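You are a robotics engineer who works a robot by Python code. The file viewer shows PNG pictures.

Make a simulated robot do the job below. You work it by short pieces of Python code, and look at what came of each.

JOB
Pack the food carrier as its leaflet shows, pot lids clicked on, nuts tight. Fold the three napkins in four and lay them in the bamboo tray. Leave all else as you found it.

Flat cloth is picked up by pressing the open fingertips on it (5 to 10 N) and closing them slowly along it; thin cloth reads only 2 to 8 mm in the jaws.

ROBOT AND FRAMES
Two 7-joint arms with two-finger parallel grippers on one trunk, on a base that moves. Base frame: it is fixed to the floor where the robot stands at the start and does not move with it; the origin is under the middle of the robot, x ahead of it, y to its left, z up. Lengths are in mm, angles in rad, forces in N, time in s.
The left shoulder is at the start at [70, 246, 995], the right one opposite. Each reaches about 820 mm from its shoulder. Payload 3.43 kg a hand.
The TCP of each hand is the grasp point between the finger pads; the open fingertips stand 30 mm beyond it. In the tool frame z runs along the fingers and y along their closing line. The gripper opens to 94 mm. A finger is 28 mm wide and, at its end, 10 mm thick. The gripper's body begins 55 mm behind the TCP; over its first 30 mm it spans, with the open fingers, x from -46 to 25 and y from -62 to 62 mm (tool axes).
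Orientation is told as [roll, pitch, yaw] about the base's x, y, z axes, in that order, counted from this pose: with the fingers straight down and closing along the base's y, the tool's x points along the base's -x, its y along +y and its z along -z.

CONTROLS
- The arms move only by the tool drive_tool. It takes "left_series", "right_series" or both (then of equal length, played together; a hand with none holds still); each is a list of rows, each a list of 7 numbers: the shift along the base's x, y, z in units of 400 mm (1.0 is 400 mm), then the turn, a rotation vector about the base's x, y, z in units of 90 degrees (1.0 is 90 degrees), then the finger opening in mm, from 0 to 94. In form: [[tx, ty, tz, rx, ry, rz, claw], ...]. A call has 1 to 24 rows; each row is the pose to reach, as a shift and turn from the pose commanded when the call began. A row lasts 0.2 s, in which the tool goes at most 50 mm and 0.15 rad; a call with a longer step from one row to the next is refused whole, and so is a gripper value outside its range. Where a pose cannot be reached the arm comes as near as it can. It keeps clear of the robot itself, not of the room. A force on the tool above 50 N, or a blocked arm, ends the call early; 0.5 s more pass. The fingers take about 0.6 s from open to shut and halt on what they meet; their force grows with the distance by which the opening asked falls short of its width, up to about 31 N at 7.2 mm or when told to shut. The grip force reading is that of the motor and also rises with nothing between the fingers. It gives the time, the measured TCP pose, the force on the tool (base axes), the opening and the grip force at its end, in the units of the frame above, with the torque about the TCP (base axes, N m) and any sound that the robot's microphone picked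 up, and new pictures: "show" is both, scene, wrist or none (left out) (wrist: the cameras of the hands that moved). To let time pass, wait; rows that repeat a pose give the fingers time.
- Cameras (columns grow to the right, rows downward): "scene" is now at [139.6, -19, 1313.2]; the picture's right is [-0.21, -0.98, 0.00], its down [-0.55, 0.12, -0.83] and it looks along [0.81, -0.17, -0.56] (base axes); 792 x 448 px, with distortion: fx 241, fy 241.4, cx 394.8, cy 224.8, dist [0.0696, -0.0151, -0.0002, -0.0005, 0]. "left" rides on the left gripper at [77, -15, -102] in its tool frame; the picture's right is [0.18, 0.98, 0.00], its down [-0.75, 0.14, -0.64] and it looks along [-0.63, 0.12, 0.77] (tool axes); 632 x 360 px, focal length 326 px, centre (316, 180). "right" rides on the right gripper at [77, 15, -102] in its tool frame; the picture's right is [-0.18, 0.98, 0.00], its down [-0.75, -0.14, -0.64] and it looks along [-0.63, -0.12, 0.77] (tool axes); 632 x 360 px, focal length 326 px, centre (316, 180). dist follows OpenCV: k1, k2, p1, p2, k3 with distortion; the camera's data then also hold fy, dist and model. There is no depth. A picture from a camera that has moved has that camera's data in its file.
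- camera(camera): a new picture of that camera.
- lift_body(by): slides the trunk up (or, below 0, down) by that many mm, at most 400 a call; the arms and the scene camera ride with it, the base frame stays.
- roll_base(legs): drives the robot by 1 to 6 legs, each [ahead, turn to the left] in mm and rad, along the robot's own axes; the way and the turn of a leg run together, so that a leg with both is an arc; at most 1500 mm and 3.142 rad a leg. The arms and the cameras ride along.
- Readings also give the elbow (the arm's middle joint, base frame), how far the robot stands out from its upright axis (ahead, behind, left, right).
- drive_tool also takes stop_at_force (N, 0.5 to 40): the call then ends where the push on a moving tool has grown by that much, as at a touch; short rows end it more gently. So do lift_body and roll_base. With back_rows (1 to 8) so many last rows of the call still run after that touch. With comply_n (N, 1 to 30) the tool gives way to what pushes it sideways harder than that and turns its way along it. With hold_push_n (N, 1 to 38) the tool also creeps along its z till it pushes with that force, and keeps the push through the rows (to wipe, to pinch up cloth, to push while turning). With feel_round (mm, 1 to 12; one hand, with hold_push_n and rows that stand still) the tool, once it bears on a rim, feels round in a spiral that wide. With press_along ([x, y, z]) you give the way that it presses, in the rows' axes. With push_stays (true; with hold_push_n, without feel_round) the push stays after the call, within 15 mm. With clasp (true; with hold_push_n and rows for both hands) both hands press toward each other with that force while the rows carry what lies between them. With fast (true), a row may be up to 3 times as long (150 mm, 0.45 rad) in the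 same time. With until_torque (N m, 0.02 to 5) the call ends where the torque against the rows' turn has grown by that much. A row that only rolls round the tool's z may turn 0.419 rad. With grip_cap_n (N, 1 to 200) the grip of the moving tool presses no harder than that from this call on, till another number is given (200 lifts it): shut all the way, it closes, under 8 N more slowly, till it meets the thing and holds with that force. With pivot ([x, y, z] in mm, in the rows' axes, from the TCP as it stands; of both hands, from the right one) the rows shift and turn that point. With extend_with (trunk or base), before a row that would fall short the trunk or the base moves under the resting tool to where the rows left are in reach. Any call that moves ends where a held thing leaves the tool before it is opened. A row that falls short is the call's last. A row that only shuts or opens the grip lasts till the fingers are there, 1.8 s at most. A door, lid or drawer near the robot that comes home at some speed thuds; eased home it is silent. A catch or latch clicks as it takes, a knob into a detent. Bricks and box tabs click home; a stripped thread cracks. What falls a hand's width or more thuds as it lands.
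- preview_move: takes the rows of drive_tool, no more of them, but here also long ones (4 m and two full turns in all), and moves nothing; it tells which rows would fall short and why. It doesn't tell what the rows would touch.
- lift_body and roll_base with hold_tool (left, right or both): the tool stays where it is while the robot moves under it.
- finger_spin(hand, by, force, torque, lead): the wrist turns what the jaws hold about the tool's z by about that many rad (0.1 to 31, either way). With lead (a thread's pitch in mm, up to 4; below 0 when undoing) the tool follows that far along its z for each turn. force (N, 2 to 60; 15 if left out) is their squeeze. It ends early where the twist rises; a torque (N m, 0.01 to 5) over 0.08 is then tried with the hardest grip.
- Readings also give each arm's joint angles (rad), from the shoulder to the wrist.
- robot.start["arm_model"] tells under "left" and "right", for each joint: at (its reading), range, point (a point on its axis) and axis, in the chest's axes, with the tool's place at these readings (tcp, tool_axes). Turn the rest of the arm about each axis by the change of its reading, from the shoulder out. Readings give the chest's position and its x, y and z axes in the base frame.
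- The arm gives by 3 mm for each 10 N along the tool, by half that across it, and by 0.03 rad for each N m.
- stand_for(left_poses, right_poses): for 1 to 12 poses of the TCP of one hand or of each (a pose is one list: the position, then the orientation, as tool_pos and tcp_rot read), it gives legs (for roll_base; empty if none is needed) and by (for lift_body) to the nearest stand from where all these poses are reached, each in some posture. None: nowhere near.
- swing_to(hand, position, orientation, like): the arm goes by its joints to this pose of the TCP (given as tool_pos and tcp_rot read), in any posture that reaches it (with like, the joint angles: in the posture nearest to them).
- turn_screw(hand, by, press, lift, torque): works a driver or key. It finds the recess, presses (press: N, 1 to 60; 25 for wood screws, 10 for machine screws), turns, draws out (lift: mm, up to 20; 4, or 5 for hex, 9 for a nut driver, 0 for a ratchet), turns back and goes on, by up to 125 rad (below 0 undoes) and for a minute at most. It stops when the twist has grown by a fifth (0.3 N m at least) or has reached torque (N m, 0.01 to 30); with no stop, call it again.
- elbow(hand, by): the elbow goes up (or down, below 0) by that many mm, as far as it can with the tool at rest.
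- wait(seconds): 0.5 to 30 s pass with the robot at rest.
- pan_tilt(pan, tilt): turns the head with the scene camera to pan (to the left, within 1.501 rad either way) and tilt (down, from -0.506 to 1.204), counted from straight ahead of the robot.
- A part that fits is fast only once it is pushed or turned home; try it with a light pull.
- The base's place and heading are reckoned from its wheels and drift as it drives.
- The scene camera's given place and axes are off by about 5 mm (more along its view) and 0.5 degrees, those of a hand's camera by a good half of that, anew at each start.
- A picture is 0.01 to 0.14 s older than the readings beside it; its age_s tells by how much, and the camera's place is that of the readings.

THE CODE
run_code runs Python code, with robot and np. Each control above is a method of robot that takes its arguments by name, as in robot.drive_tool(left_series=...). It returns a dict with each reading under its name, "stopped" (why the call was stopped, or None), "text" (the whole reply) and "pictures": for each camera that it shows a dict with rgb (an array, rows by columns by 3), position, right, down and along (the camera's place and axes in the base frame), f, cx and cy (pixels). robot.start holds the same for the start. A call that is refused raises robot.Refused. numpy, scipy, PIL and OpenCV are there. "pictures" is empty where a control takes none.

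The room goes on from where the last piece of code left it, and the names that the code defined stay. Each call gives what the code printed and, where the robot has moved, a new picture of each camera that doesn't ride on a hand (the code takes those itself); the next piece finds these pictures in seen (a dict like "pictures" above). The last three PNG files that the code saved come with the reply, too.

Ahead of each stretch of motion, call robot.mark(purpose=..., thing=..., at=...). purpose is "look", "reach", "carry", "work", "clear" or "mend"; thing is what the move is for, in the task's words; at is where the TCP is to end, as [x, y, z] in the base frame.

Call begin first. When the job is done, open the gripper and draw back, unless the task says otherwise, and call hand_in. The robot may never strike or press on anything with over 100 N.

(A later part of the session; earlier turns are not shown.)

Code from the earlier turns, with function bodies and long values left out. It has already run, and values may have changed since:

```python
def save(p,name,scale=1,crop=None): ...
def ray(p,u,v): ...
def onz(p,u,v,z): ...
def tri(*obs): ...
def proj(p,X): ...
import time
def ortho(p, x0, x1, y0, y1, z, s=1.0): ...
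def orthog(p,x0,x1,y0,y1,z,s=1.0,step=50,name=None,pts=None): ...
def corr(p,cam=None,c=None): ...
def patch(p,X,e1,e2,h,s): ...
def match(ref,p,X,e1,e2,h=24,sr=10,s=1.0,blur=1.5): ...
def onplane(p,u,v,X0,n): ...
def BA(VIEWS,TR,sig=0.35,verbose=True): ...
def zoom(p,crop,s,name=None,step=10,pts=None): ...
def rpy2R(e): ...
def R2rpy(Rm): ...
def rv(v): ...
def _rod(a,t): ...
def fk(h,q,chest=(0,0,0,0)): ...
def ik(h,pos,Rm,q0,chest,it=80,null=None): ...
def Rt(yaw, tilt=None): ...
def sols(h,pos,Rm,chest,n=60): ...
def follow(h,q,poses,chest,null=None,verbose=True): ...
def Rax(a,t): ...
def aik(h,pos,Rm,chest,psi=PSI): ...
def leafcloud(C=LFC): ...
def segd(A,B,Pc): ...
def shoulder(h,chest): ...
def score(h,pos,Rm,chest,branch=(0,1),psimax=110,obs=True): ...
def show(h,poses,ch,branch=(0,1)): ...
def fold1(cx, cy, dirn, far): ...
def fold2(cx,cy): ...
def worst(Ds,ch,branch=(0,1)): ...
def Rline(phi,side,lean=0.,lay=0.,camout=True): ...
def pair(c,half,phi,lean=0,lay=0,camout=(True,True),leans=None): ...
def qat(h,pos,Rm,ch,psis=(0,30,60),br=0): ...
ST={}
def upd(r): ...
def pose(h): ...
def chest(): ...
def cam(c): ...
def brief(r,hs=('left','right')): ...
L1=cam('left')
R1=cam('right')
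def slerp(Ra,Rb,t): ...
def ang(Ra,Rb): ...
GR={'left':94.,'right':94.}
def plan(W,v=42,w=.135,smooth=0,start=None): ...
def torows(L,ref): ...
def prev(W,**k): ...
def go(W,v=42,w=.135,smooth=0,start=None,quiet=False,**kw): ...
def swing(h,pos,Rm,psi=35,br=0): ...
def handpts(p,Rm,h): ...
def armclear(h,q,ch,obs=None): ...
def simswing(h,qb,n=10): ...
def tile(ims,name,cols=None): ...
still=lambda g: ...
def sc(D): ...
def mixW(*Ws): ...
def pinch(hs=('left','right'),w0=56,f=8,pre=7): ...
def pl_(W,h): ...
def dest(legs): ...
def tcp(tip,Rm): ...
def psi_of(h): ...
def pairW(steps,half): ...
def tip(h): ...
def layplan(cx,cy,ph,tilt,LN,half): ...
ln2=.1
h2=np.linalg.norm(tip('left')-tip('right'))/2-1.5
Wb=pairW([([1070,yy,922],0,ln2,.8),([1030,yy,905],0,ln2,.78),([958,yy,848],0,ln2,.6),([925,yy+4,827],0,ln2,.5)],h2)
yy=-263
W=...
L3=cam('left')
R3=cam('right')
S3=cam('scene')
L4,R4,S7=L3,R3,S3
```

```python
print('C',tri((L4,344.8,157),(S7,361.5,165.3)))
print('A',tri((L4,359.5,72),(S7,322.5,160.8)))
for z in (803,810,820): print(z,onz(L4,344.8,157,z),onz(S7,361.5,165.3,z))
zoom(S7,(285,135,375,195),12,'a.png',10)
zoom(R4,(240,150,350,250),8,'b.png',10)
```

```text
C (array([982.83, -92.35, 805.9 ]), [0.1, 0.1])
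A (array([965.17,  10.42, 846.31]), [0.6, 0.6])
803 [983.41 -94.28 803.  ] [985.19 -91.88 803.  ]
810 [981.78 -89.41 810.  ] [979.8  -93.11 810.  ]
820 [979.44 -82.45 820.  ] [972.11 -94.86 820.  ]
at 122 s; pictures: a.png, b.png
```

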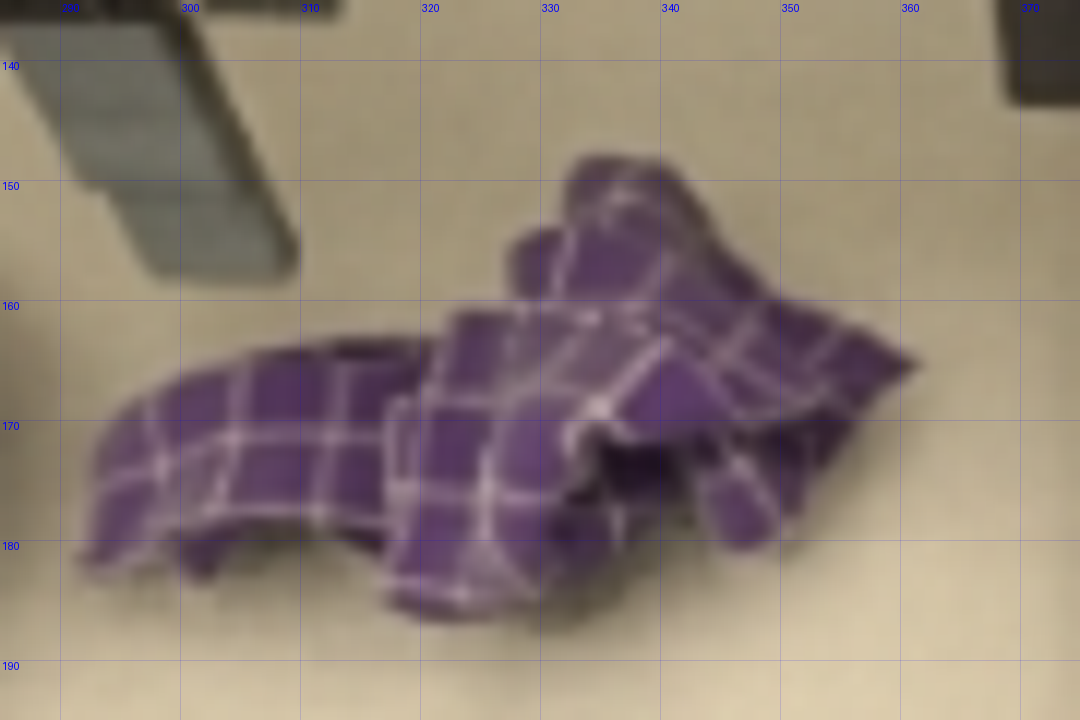

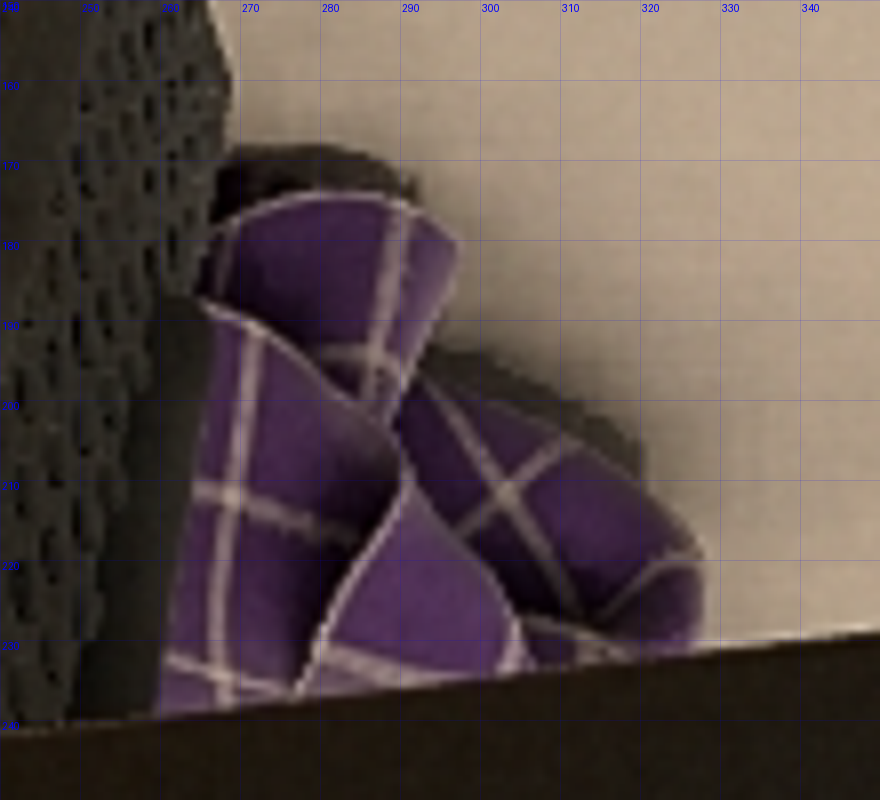

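```python
robot.mark(purpose='reach',thing='purple napkin (corner)',at=[980,-85,832])
RC=Rt(-1.57+.15)
W={'left':[([970,-60,925],RC,44),([980,-87,885],RC,44)],'right':[([850,-300,965],Rt(1.57),56),([820,-380,965],Rt(1.57),56)]}
if prev(W): go(W,smooth=1)
L5=cam('left'); save(L5,'l.png',2)
orthog(L5,920,1040,-140,-20,805,6,10,'a.png',pts=[(980,-87)])
```

```text
preview 6 rows: every row is in reach
t 123.5 stopped: None
  left [979.8, -87.3, 884.1] [0.0, 0.0, -1.424] F [-0.3, 0.2, -0.4] T [-0.03, -0.03, 0.05] w 43.7 g 0.2 
     q [2.032, 0.248, 0.754, 1.405, -0.586, -1.234, -0.316] E [749.0, 103.0, 1226.0]
  right [819.1, -379.3, 963.9] [0.0, -0.005, 1.573] F [0.4, -0.2, -0.1] T [0.03, 0.05, 0.02] w 56.0 g 0.1 
     q [2.435, 0.859, 0.773, 2.217, -0.763, -1.431, -0.079] E [647.0, -648.0, 1260.0]
  > left joints allow a turn about the tool's z of: [2.967, -3.665]
  > right joints allow a turn about the tool's z of: [4.363, -3.316]
at 124 s; pictures: scene, l.png, a.png
```

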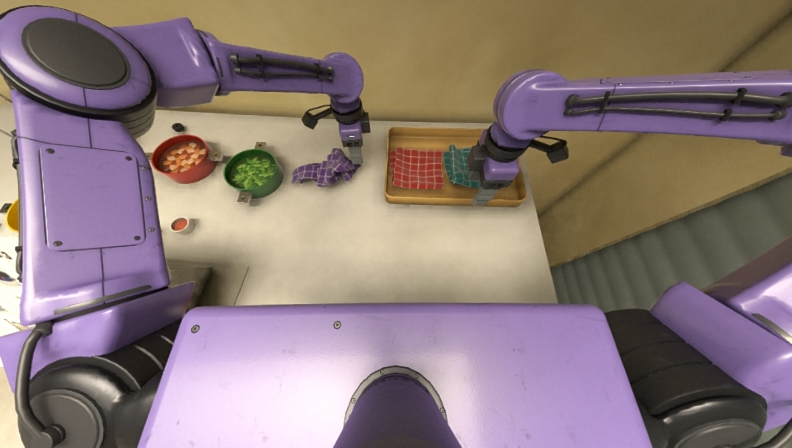

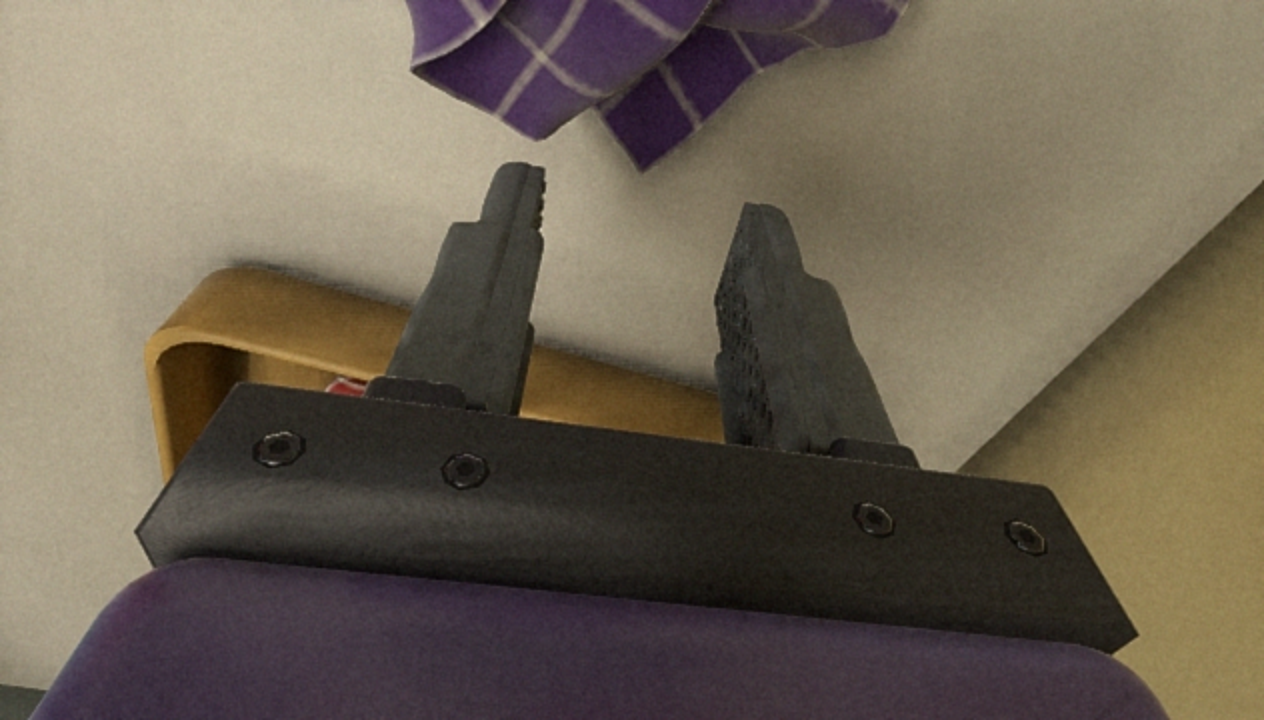

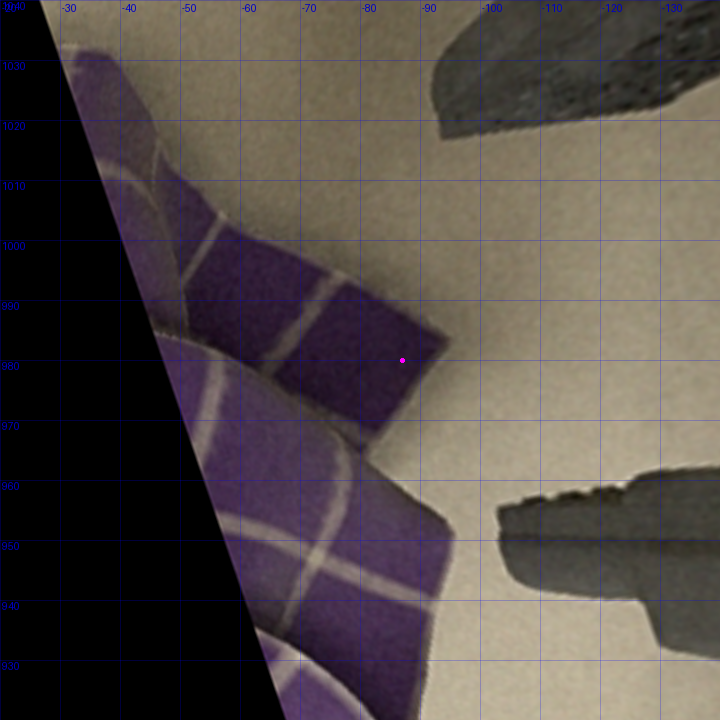

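```python
print(tri((L4,315,163),(L5,270,70)),tri((L4,344.8,157),(L5,321.5,86.5)))
RC=Rt(-1.57+.05)
W={'left':[([984,-88,858],RC,36),([983,-82,838],RC,36,2)]}
go(W,v=25)
L6=cam('left'); zoom(L6,(180,0,460,200),3,'a.png',50)
```

```text
(array([951.57, -82.25, 836.33]), [0.9, 0.9]) (array([984.69, -97.84, 797.85]), [0.1, 0.1])
t 124.8 stopped: None
  left [983.6, -81.5, 838.6] [-0.002, 0.0, -1.517] F [0.1, 0.0, 0.1] T [-0.01, 0.01, 0.04] w 35.7 g 0.1 
     q [1.932, 0.237, 0.738, 1.36, -0.656, -1.161, -0.436] E [759.0, 101.0, 1199.0]
  > left joints allow a turn about the tool's z of: [2.793, -4.014]
at 125 s; pictures: scene, a.png
```

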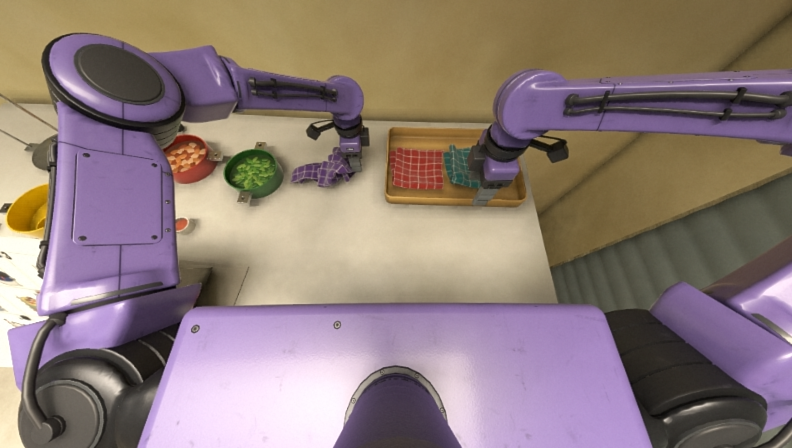

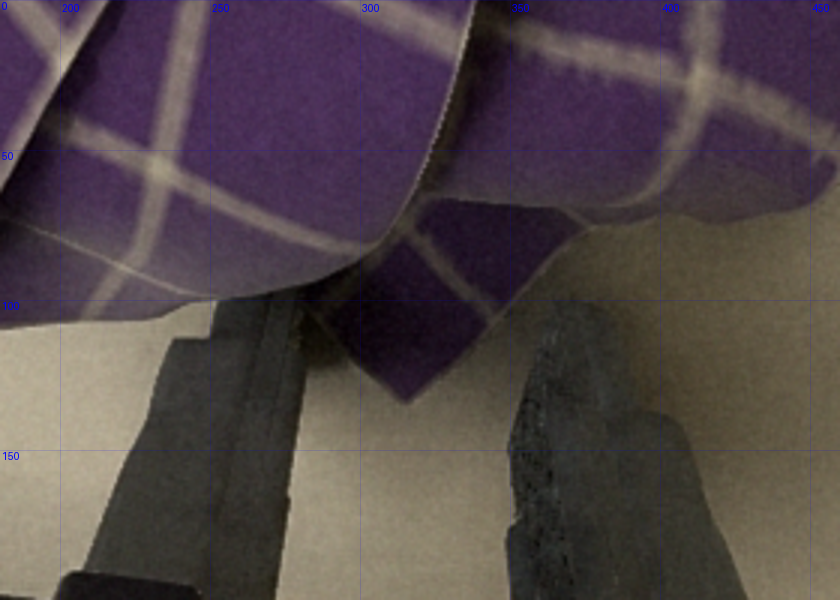

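```python
robot.mark(purpose='work',thing='purple napkin (corner)',at=[983,-82,831])
pinch(('left',),36,7,6)
L6=cam('left'); a=zoom(L6,(180,0,460,200),2.5,None,50)
robot.mark(purpose='carry',thing='purple napkin',at=[900,-120,1000])
go({'left':[([983,-90,870],None,None),([965,-95,930],None,None)]},v=25)
L7=cam('left'); tile([a,zoom(L7,(180,0,460,200),2.5,None,50)],'a.png')
zoom(cam('scene'),(260,60,420,220),5,'b.png',20)
```

```text
t 128.4 stopped: None
  left [983.1, -82.1, 830.3] [0.002, 0.005, -1.517] F [-0.4, 0.9, 6.9] T [-0.02, 0.03, 0.03] w 2.1 g 27.7 
     q [1.918, 0.225, 0.728, 1.349, -0.663, -1.143, -0.438] E [760.0, 97.0, 1194.0]
  > left joints allow a turn about the tool's z of: [2.793, -4.014]
t 129.9 stopped: None
  left [965.0, -94.9, 926.7] [0.002, 0.003, -1.517] F [0.1, 0.1, -0.4] T [-0.03, 0.02, 0.02] w 2.1 g 26.9 
     q [2.136, 0.269, 0.778, 1.482, -0.534, -1.297, -0.354] E [735.0, 108.0, 1252.0]
  > left joints allow a turn about the tool's z of: [3.491, -3.316]
at 130 s; pictures: scene, a.png, b.png
```

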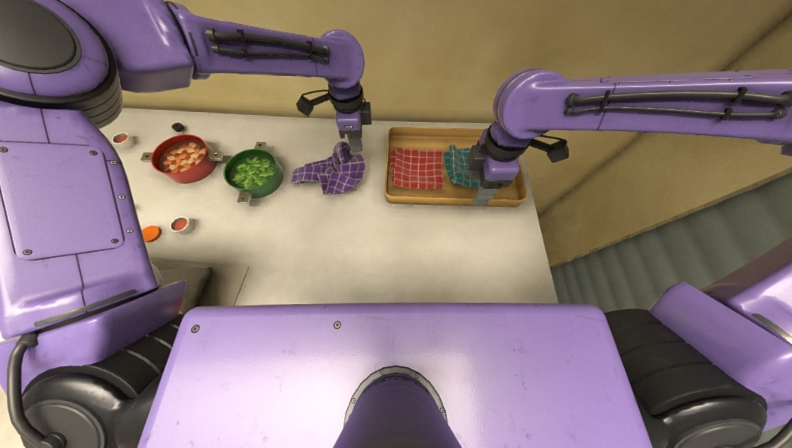

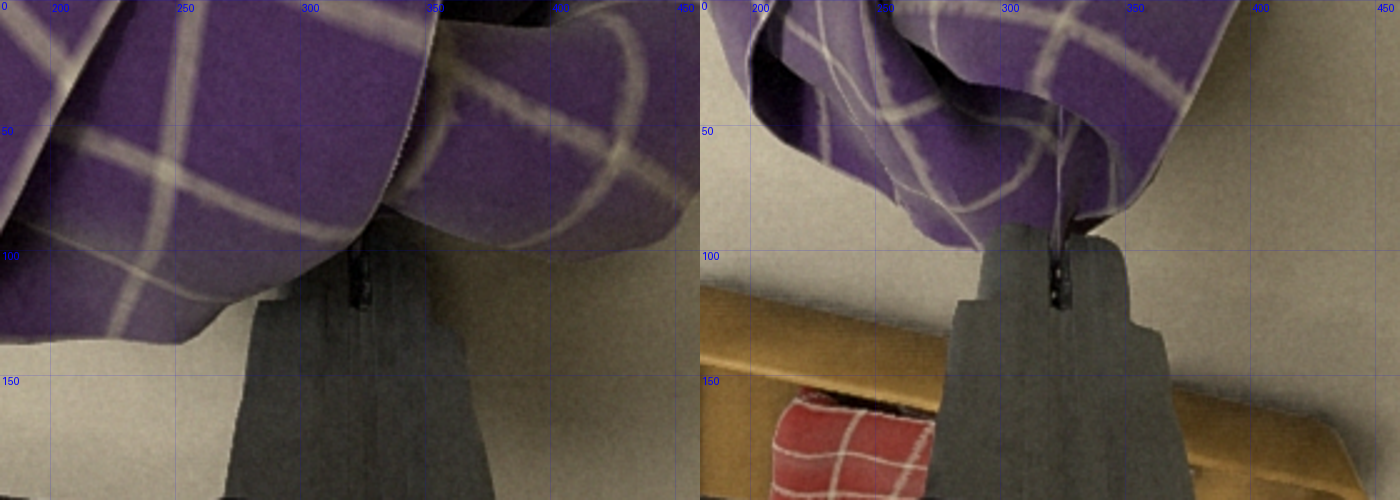

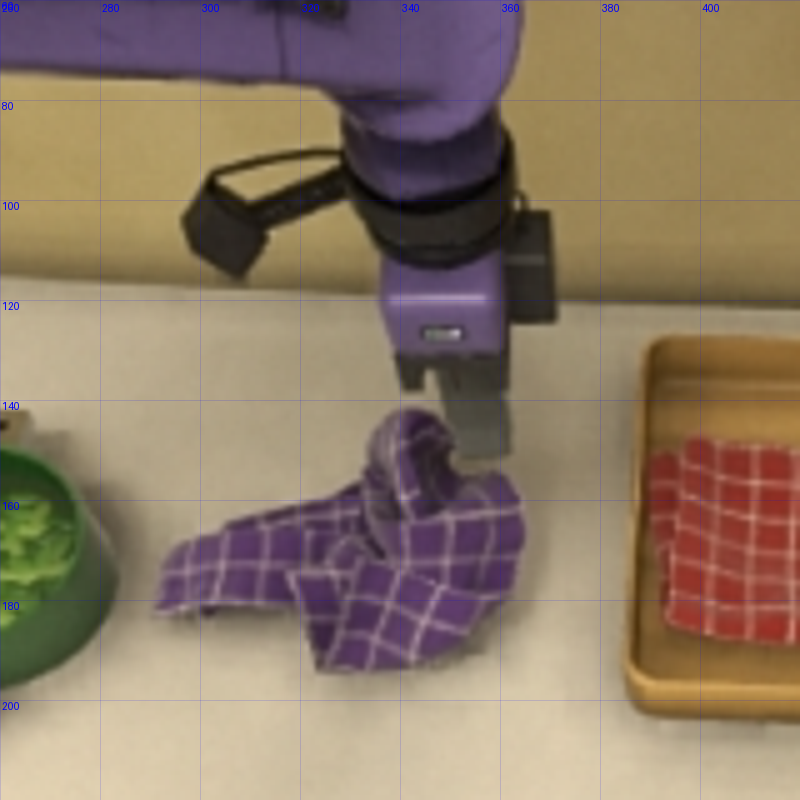

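```python
robot.mark(purpose='work',thing='purple napkin (unfold)',at=[650,-70,1245])
RH=Rline(0,1,.65,0.15)
W={'left':[([930,-70,1080],Rline(0,1,.25,0),None),(tcp([880,-80,1225],RH),RH,None)]}
if prev(W,v=35,smooth=1):
    go(W,v=35,smooth=1)
    S8=cam('scene'); zoom(S8,(250,0,480,240),4,'b.png',20)
```

```text
preview 11 rows: every row is in reach
t 133.2 stopped: None
  left [876.5, -61.7, 1248.4] [0.187, -0.644, -1.684] F [-1.6, 3.2, -2.2] T [-0.61, -0.16, 0.01] w 2.1 g 27.6 
     q [2.616, 0.841, 1.059, 1.672, -0.038, -1.539, -0.449] E [599.0, 247.0, 1294.0]
  > left joints allow a turn about the tool's z of: [3.316, -3.84]
at 133 s; pictures: scene, b.png
```

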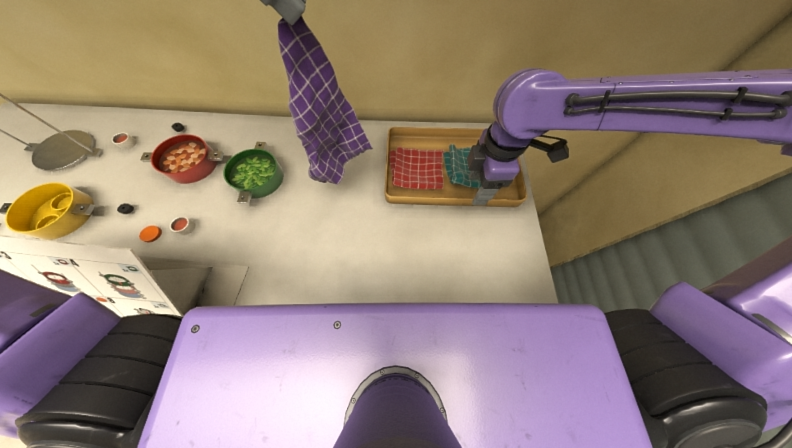

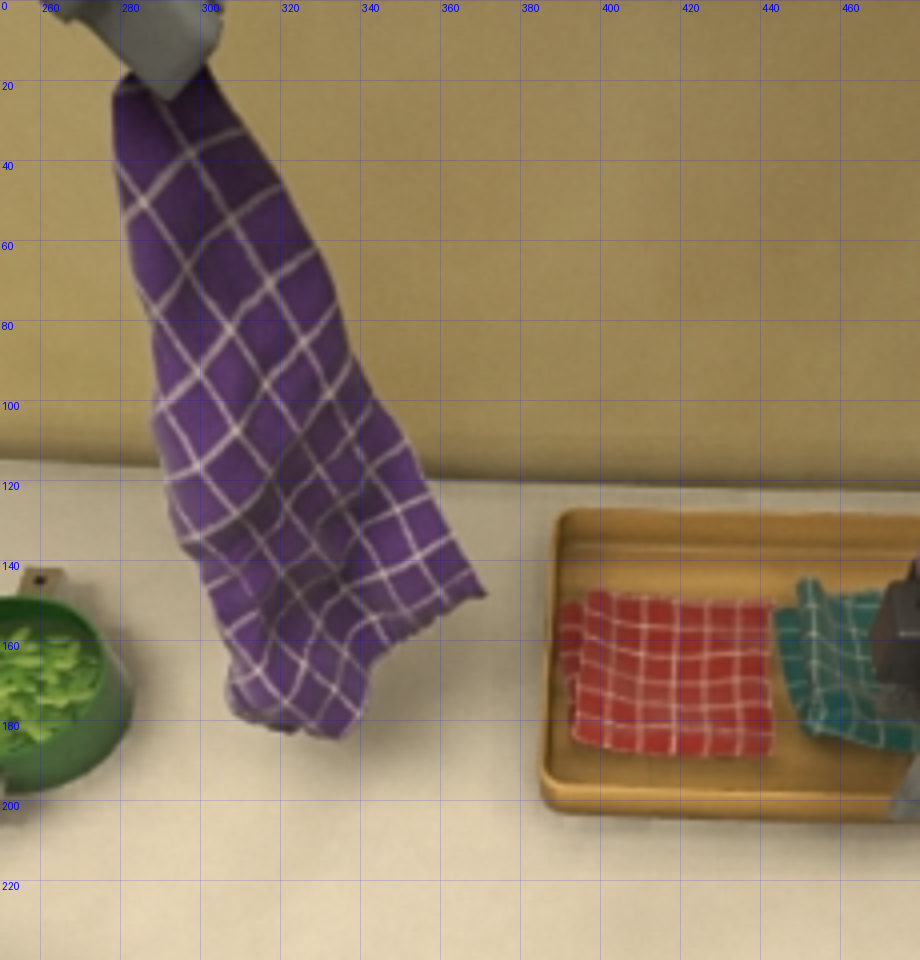

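```python
o,d=ray(S8,371.5,149); tL=tip('left')
for t in range(480,660,20): X=o+d*t; print(t,X.round(0),np.linalg.norm(X-tL).round(0))
robot.mark(purpose='reach',thing='purple napkin (second corner)',at=[870,-170,985])
RG=Rline(0,-1,.75,0)
W={'right':[(tcp([865,-245,985],RG),RG,60)]}
if prev(W): go(W)
R5=cam('right'); S8=cam('scene'); save(R5,'r.png',2); zoom(S8,(280,60,480,240),4,'b.png',20)
```

```text
480 [ 840. -150. 1041.] 201.0
500 [ 853. -148. 1026.] 212.0
520 [ 866. -146. 1011.] 224.0
540 [ 879. -144.  996.] 238.0
560 [ 892. -142.  981.] 252.0
580 [ 905. -140.  966.] 267.0
600 [ 918. -138.  951.] 282.0
620 [ 931. -136.  936.] 299.0
640 [ 944. -134.  921.] 315.0
preview 6 rows: every row is in reach
t 135.4 stopped: None
  right [865.1, -265.5, 1007.8] [0.0, -0.747, 1.564] F [-2.1, -1.2, 3.3] T [-0.16, -0.22, -0.22] w 59.1 g 0.1 
     q [2.091, 0.951, 1.084, 2.056, -0.578, -0.918, -0.545] E [669.0, -663.0, 1200.0]
  > right joints allow a turn about the tool's z of: [4.712, -2.793]
at 136 s; pictures: scene, r.png, b.png
```

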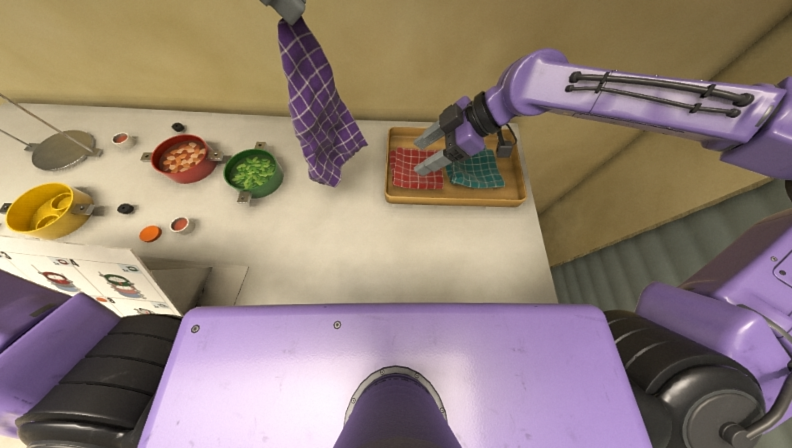

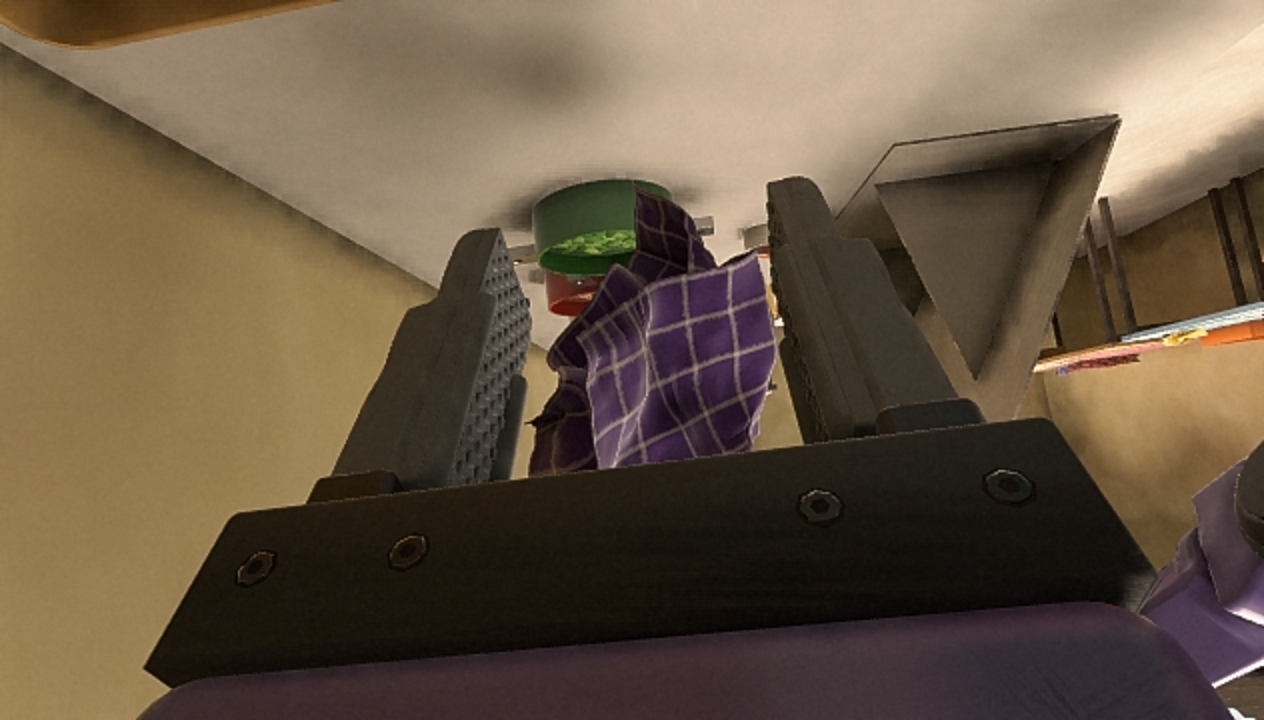

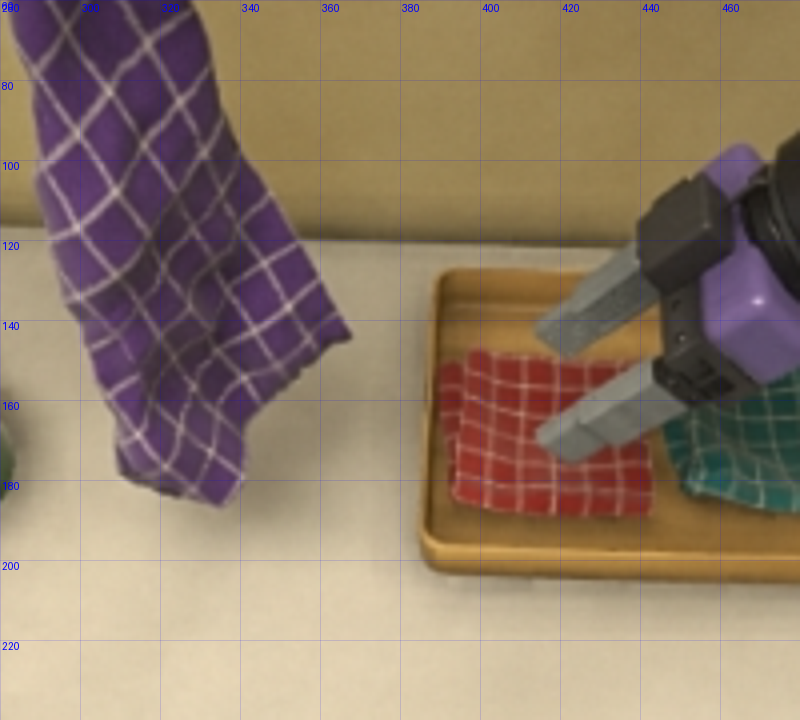

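```python
print(tri((R5,289,169),(S8,368,144)))
time.sleep(2)
R6=cam('right'); S9=cam('scene')
tile([zoom(R6,(250,90,400,240),5,None,20),zoom(S9,(300,80,400,200),6,None,20)],'a.png')
```

```text
(array([ 902.93, -133.87,  983.83]), [0.2, 0.2])
at 136 s; pictures: a.png
```

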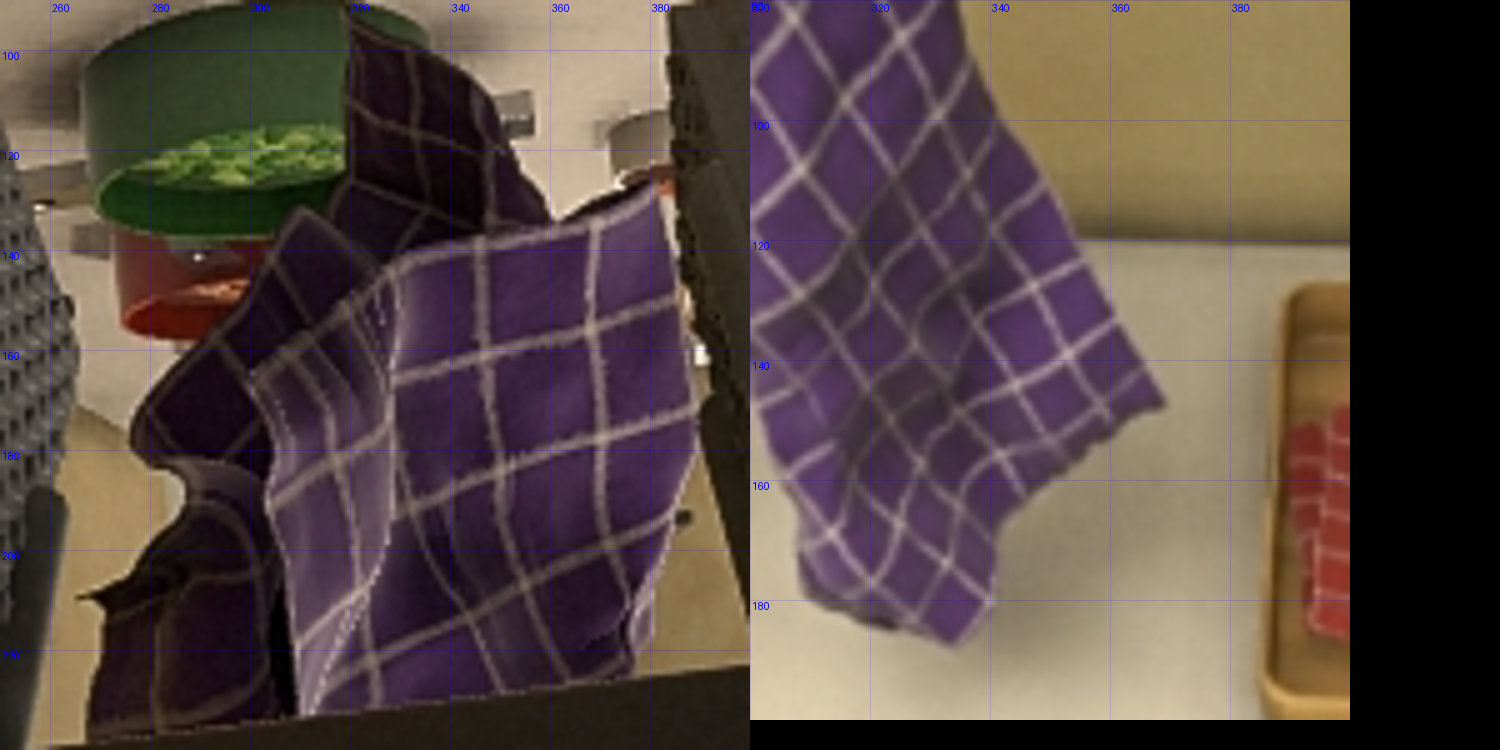

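```python
X,e=tri((R6,300,164.5),(S9,369.5,147.5)); print(X,e)
RG=Rline(0,-1,1.3,0); zt=RG[:,2]; tg=np.array([895,-115,984.])
W={'right':[(tcp(tg-55*zt,RG),RG,60),(tcp(tg,RG),RG,56)]}
if prev(W): go(W,v=30)
time.sleep(1)
R6=cam('right'); S9=cam('scene')
tile([zoom(R6,(200,0,450,240),3,None,50),zoom(S9,(300,80,440,200),6,None,20)],'a.png')
```

```text
[ 893.31 -137.55  982.6 ] [1.0, 1.0]
preview 7 rows: every row is in reach
t 138.4 stopped: None
  right [894.8, -143.8, 991.7] [0.005, -1.299, 1.566] F [-4.4, -0.9, 4.4] T [-0.52, -0.16, -0.57] w 56.0 g 0.1 
     q [1.51, 0.738, 1.431, 1.848, -0.271, -0.503, -1.232] E [730.0, -614.0, 1099.0]
  > right joints allow a turn about the tool's z of: [5.236, -2.618]
at 139 s; pictures: scene, a.png
```

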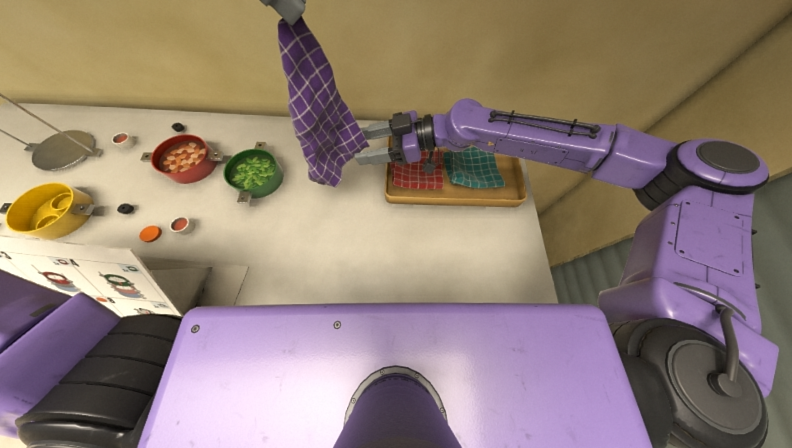

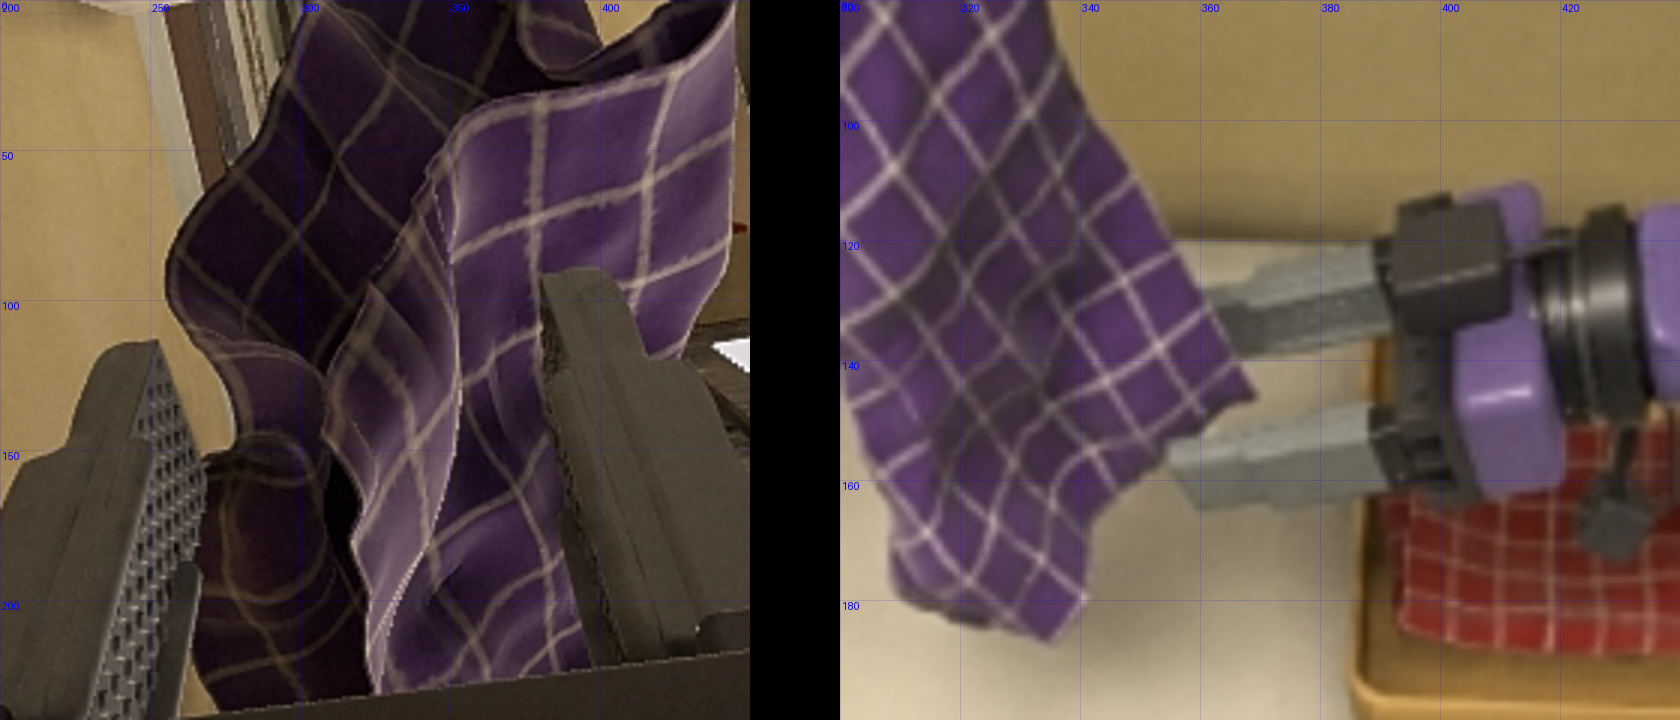

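```python
robot.mark(purpose='work',thing='purple napkin (spread)',at=[820,-330,1165])
r=upd(robot.drive_tool(right_series=[still(35),still(15),still(0),still(0)])); GR['right']=0; brief(r,['right'])
R6=cam('right'); a=zoom(R6,(200,0,450,240),2.5,None,50)
if ST['right_gripper_width']<8:
    RLa=Rline(0,1,.6,.25); RRa=Rline(0,-1,.85,.1); RLb=Rline(0,1,.55,.35); RRb=Rline(0,-1,.45,.35)
    W={'left':[(tcp([860,-75,1210],RLa),RLa,None),(tcp([830,-78,1145],RLb),RLb,None)],'right':[(tcp([865,-235,1050],RRa),RRa,None),(tcp([830,-318,1145],RRb),RRb,None)]}
    if prev(W,v=30,smooth=1): go(W,v=30,smooth=1)
    time.sleep(1)
    S9=cam('scene'); tile([a,zoom(S9,(260,0,560,240),3.5,None,50)],'a.png')
```

```text
t 141.1 stopped: None
  right [895.1, -144.1, 991.7] [0.005, -1.299, 1.566] F [-4.4, -1.0, 4.4] T [-0.53, -0.16, -0.58] w 1.7 g 31.2 
     q [1.51, 0.738, 1.433, 1.847, -0.269, -0.504, -1.232] E [730.0, -614.0, 1099.0]
  > right joints allow a turn about the tool's z of: [5.236, -2.618]
preview 10 rows: every row is in reach
t 143.7 stopped: None
  left [821.0, -64.4, 1168.9] [0.403, -0.52, -1.782] F [-1.7, -3.5, -0.7] T [-0.75, -0.17, -0.13] w 2.1 g 27.3 
     q [2.653, 1.101, 1.075, 2.166, -0.503, -1.286, -0.346] E [564.0, 295.0, 1248.0]
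  right [820.3, -329.9, 1170.0] [-0.386, -0.426, 1.742] F [-1.9, 5.2, -0.2] T [0.19, -0.18, -0.05] w 1.7 g 30.9 
     q [2.688, 1.077, 1.091, 2.18, -0.532, -1.386, -0.201] E [581.0, -687.0, 1256.0]
  > left joints allow a turn about the tool's z of: [2.793, -3.491]
  > right joints allow a turn about the tool's z of: [3.316, -2.967]
at 144 s; pictures: scene
```

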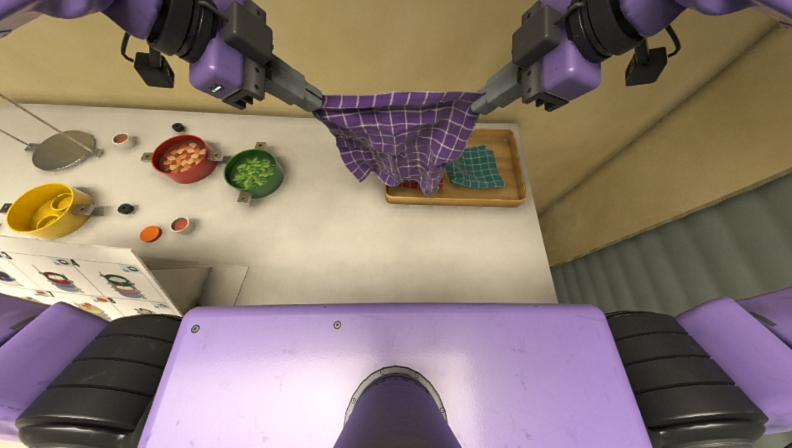

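```python
S9=cam('scene'); zoom(S9,(290,60,510,220),6,'c.png',50)
L7=cam('left');R7=cam('right'); save(L7,'l.png',1.5); save(R7,'r.png',1.5)
```

```text
at 144 s; pictures: c.png, l.png, r.png
```

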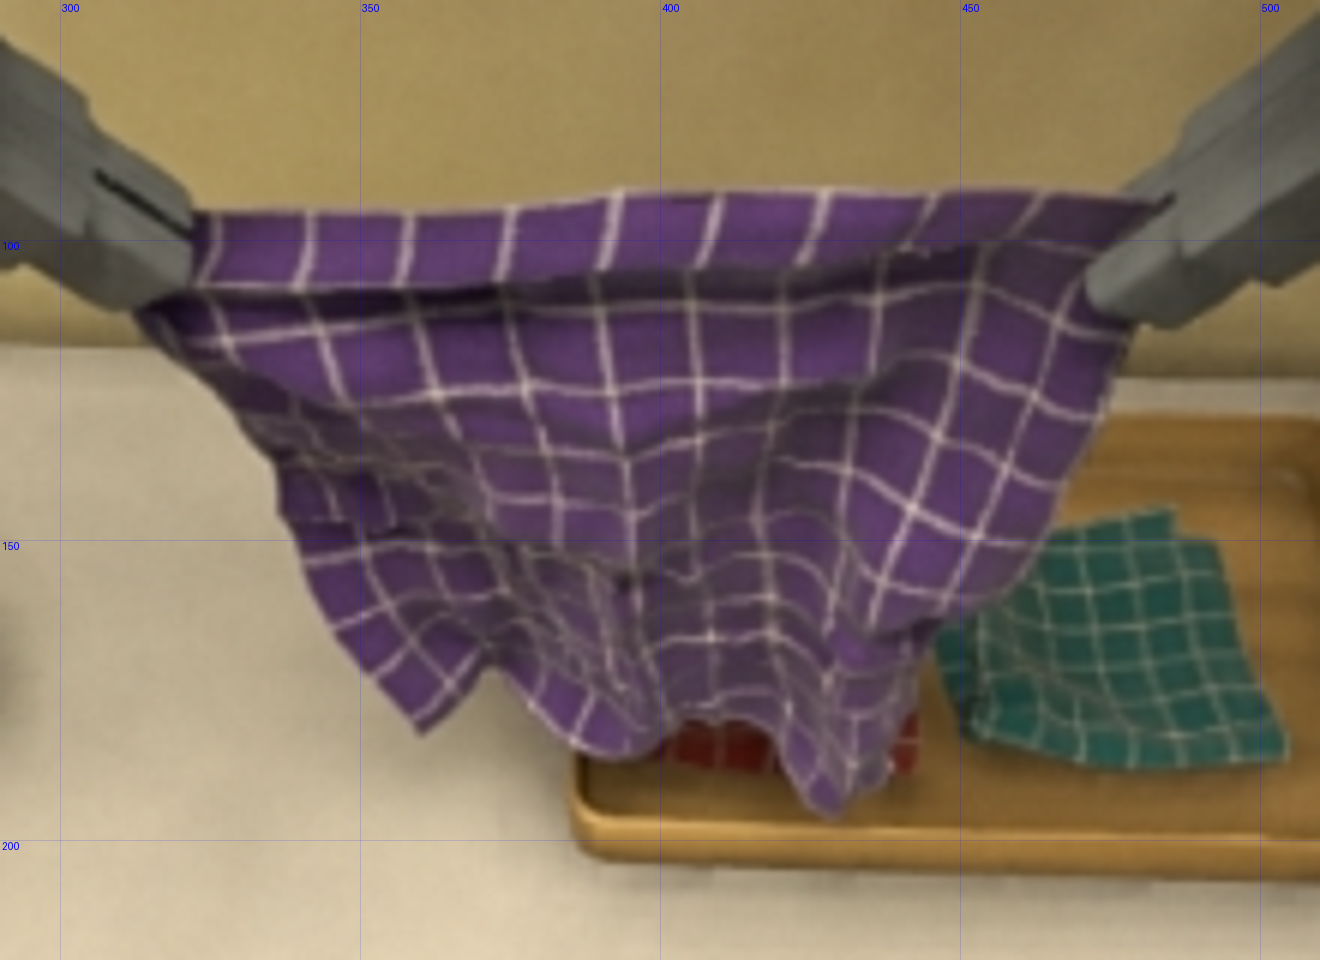

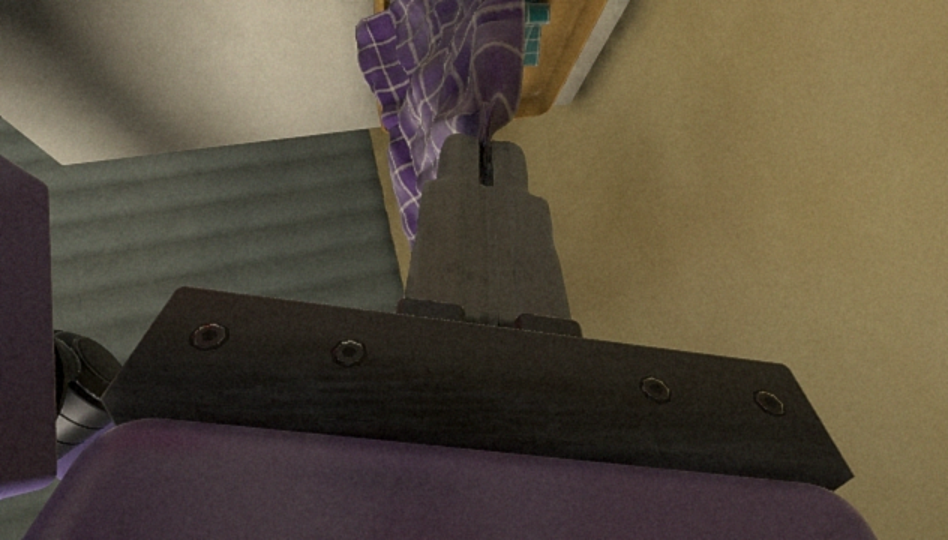

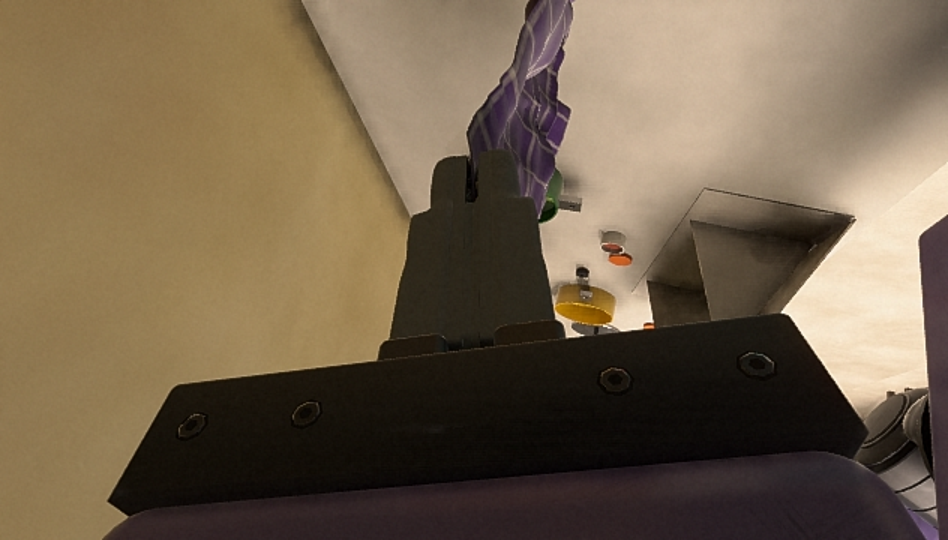

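```python
robot.mark(purpose='work',thing='purple napkin (lay flat)',at=[505,-330,840])
r=upd(robot.roll_base(legs=[[-290,0]])); brief(r); print(ST['robot x, y, heading'])
LN=(.55,.45); hp=118.5; yy=-200
Wa=pairW([([700,yy,1130],0,LN,.55),([815,yy,1100],0,LN,.7)],hp)
Wb=pairW([([815,yy,1070],0,LN,.7),([770,yy,1040],0,LN,.65),([660,yy,935],0,LN,.5),([560,yy,845],0,(.5,.4),.35),([525,yy,820],0,(.45,.35),.3)],hp)
ok=prev(mixW(Wa,Wb),v=30)
```

```text
t 147.1 stopped: None
  left [530.2, -69.5, 1168.6] [0.407, -0.52, -1.787] F [-1.9, -3.1, -0.7] T [-0.81, -0.23, -0.15] w 2.1 g 27.6 
     q [2.653, 1.103, 1.075, 2.166, -0.504, -1.285, -0.351] E [273.0, 290.0, 1247.0]
  right [529.8, -334.9, 1170.2] [-0.382, -0.422, 1.738] F [-1.5, 5.0, 0.4] T [0.15, -0.13, -0.02] w 1.7 g 30.6 
     q [2.688, 1.072, 1.091, 2.175, -0.527, -1.389, -0.201] E [290.0, -691.0, 1257.0]
[126.5, -204.1, 0.021]
preview 25 rows: every row is in reach
at 147 s; pictures: scene
```

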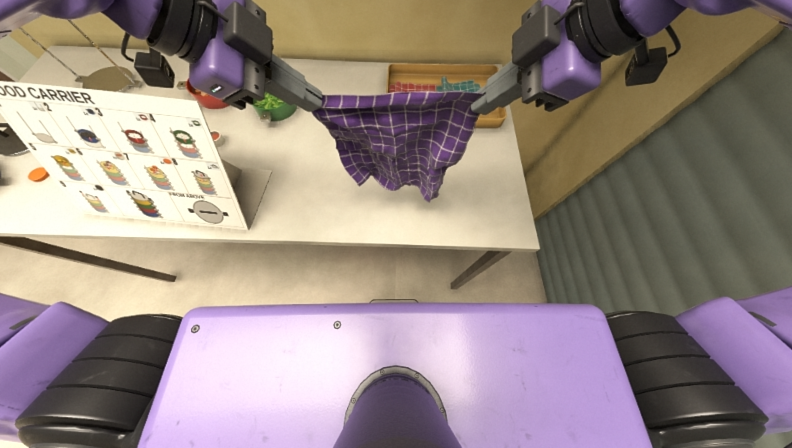

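```python
def pathclear(h,W,psis=(30,50,70)):
    out=[]
    for wp in W[h]:
        Q=qat(h,wp[0],wp[1],chest(),psis); out.append(None if Q is None else [round(min(armclear(h,q,chest())[:2])) for q in Q])
    return out
pc=pathclear('left',mixW(Wa,Wb)); print(pc)
if min(min(x) for x in pc)>40:
    go(Wa,v=40,quiet=True); time.sleep(1); go(Wb,v=24,smooth=1)
    S9=cam('scene'); orthog(S9,440,860,-420,20,803,2.2,50,'c.png')
    L7=cam('left');R7=cam('right'); save(L7,'l.png',1.5); save(R7,'r.png',1.5)
```

```text
[[148, 148, 148], [171, 166, 146], [154, 145, 125], [115, 115, 115], [85, 85, 85], [110, 110, 110], [125, 125, 125]]
t 157.6 stopped: None
  left [517.3, -68.9, 846.7] [0.34, -0.435, -1.721] F [-1.2, -2.7, -0.3] T [-0.67, -0.16, -0.13] w 2.1 g 27.5 
     q [2.133, 0.963, 0.593, 2.361, -1.831, -0.564, -0.031] E [353.0, 273.0, 1191.9]
  right [518.1, -329.4, 846.5] [-0.326, -0.34, 1.677] F [-1.3, 4.3, 0.6] T [0.24, -0.15, 0.04] w 1.7 g 31.1 
     q [2.089, 0.937, 0.67, 2.395, -1.869, -0.754, 0.194] E [380.0, -670.0, 1190.0]
  > left joints allow a turn about the tool's z of: [4.014, -3.142]
  > right joints allow a turn about the tool's z of: [2.793, -4.189]
at 158 s; pictures: scene, c.png, l.png, r.png
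```

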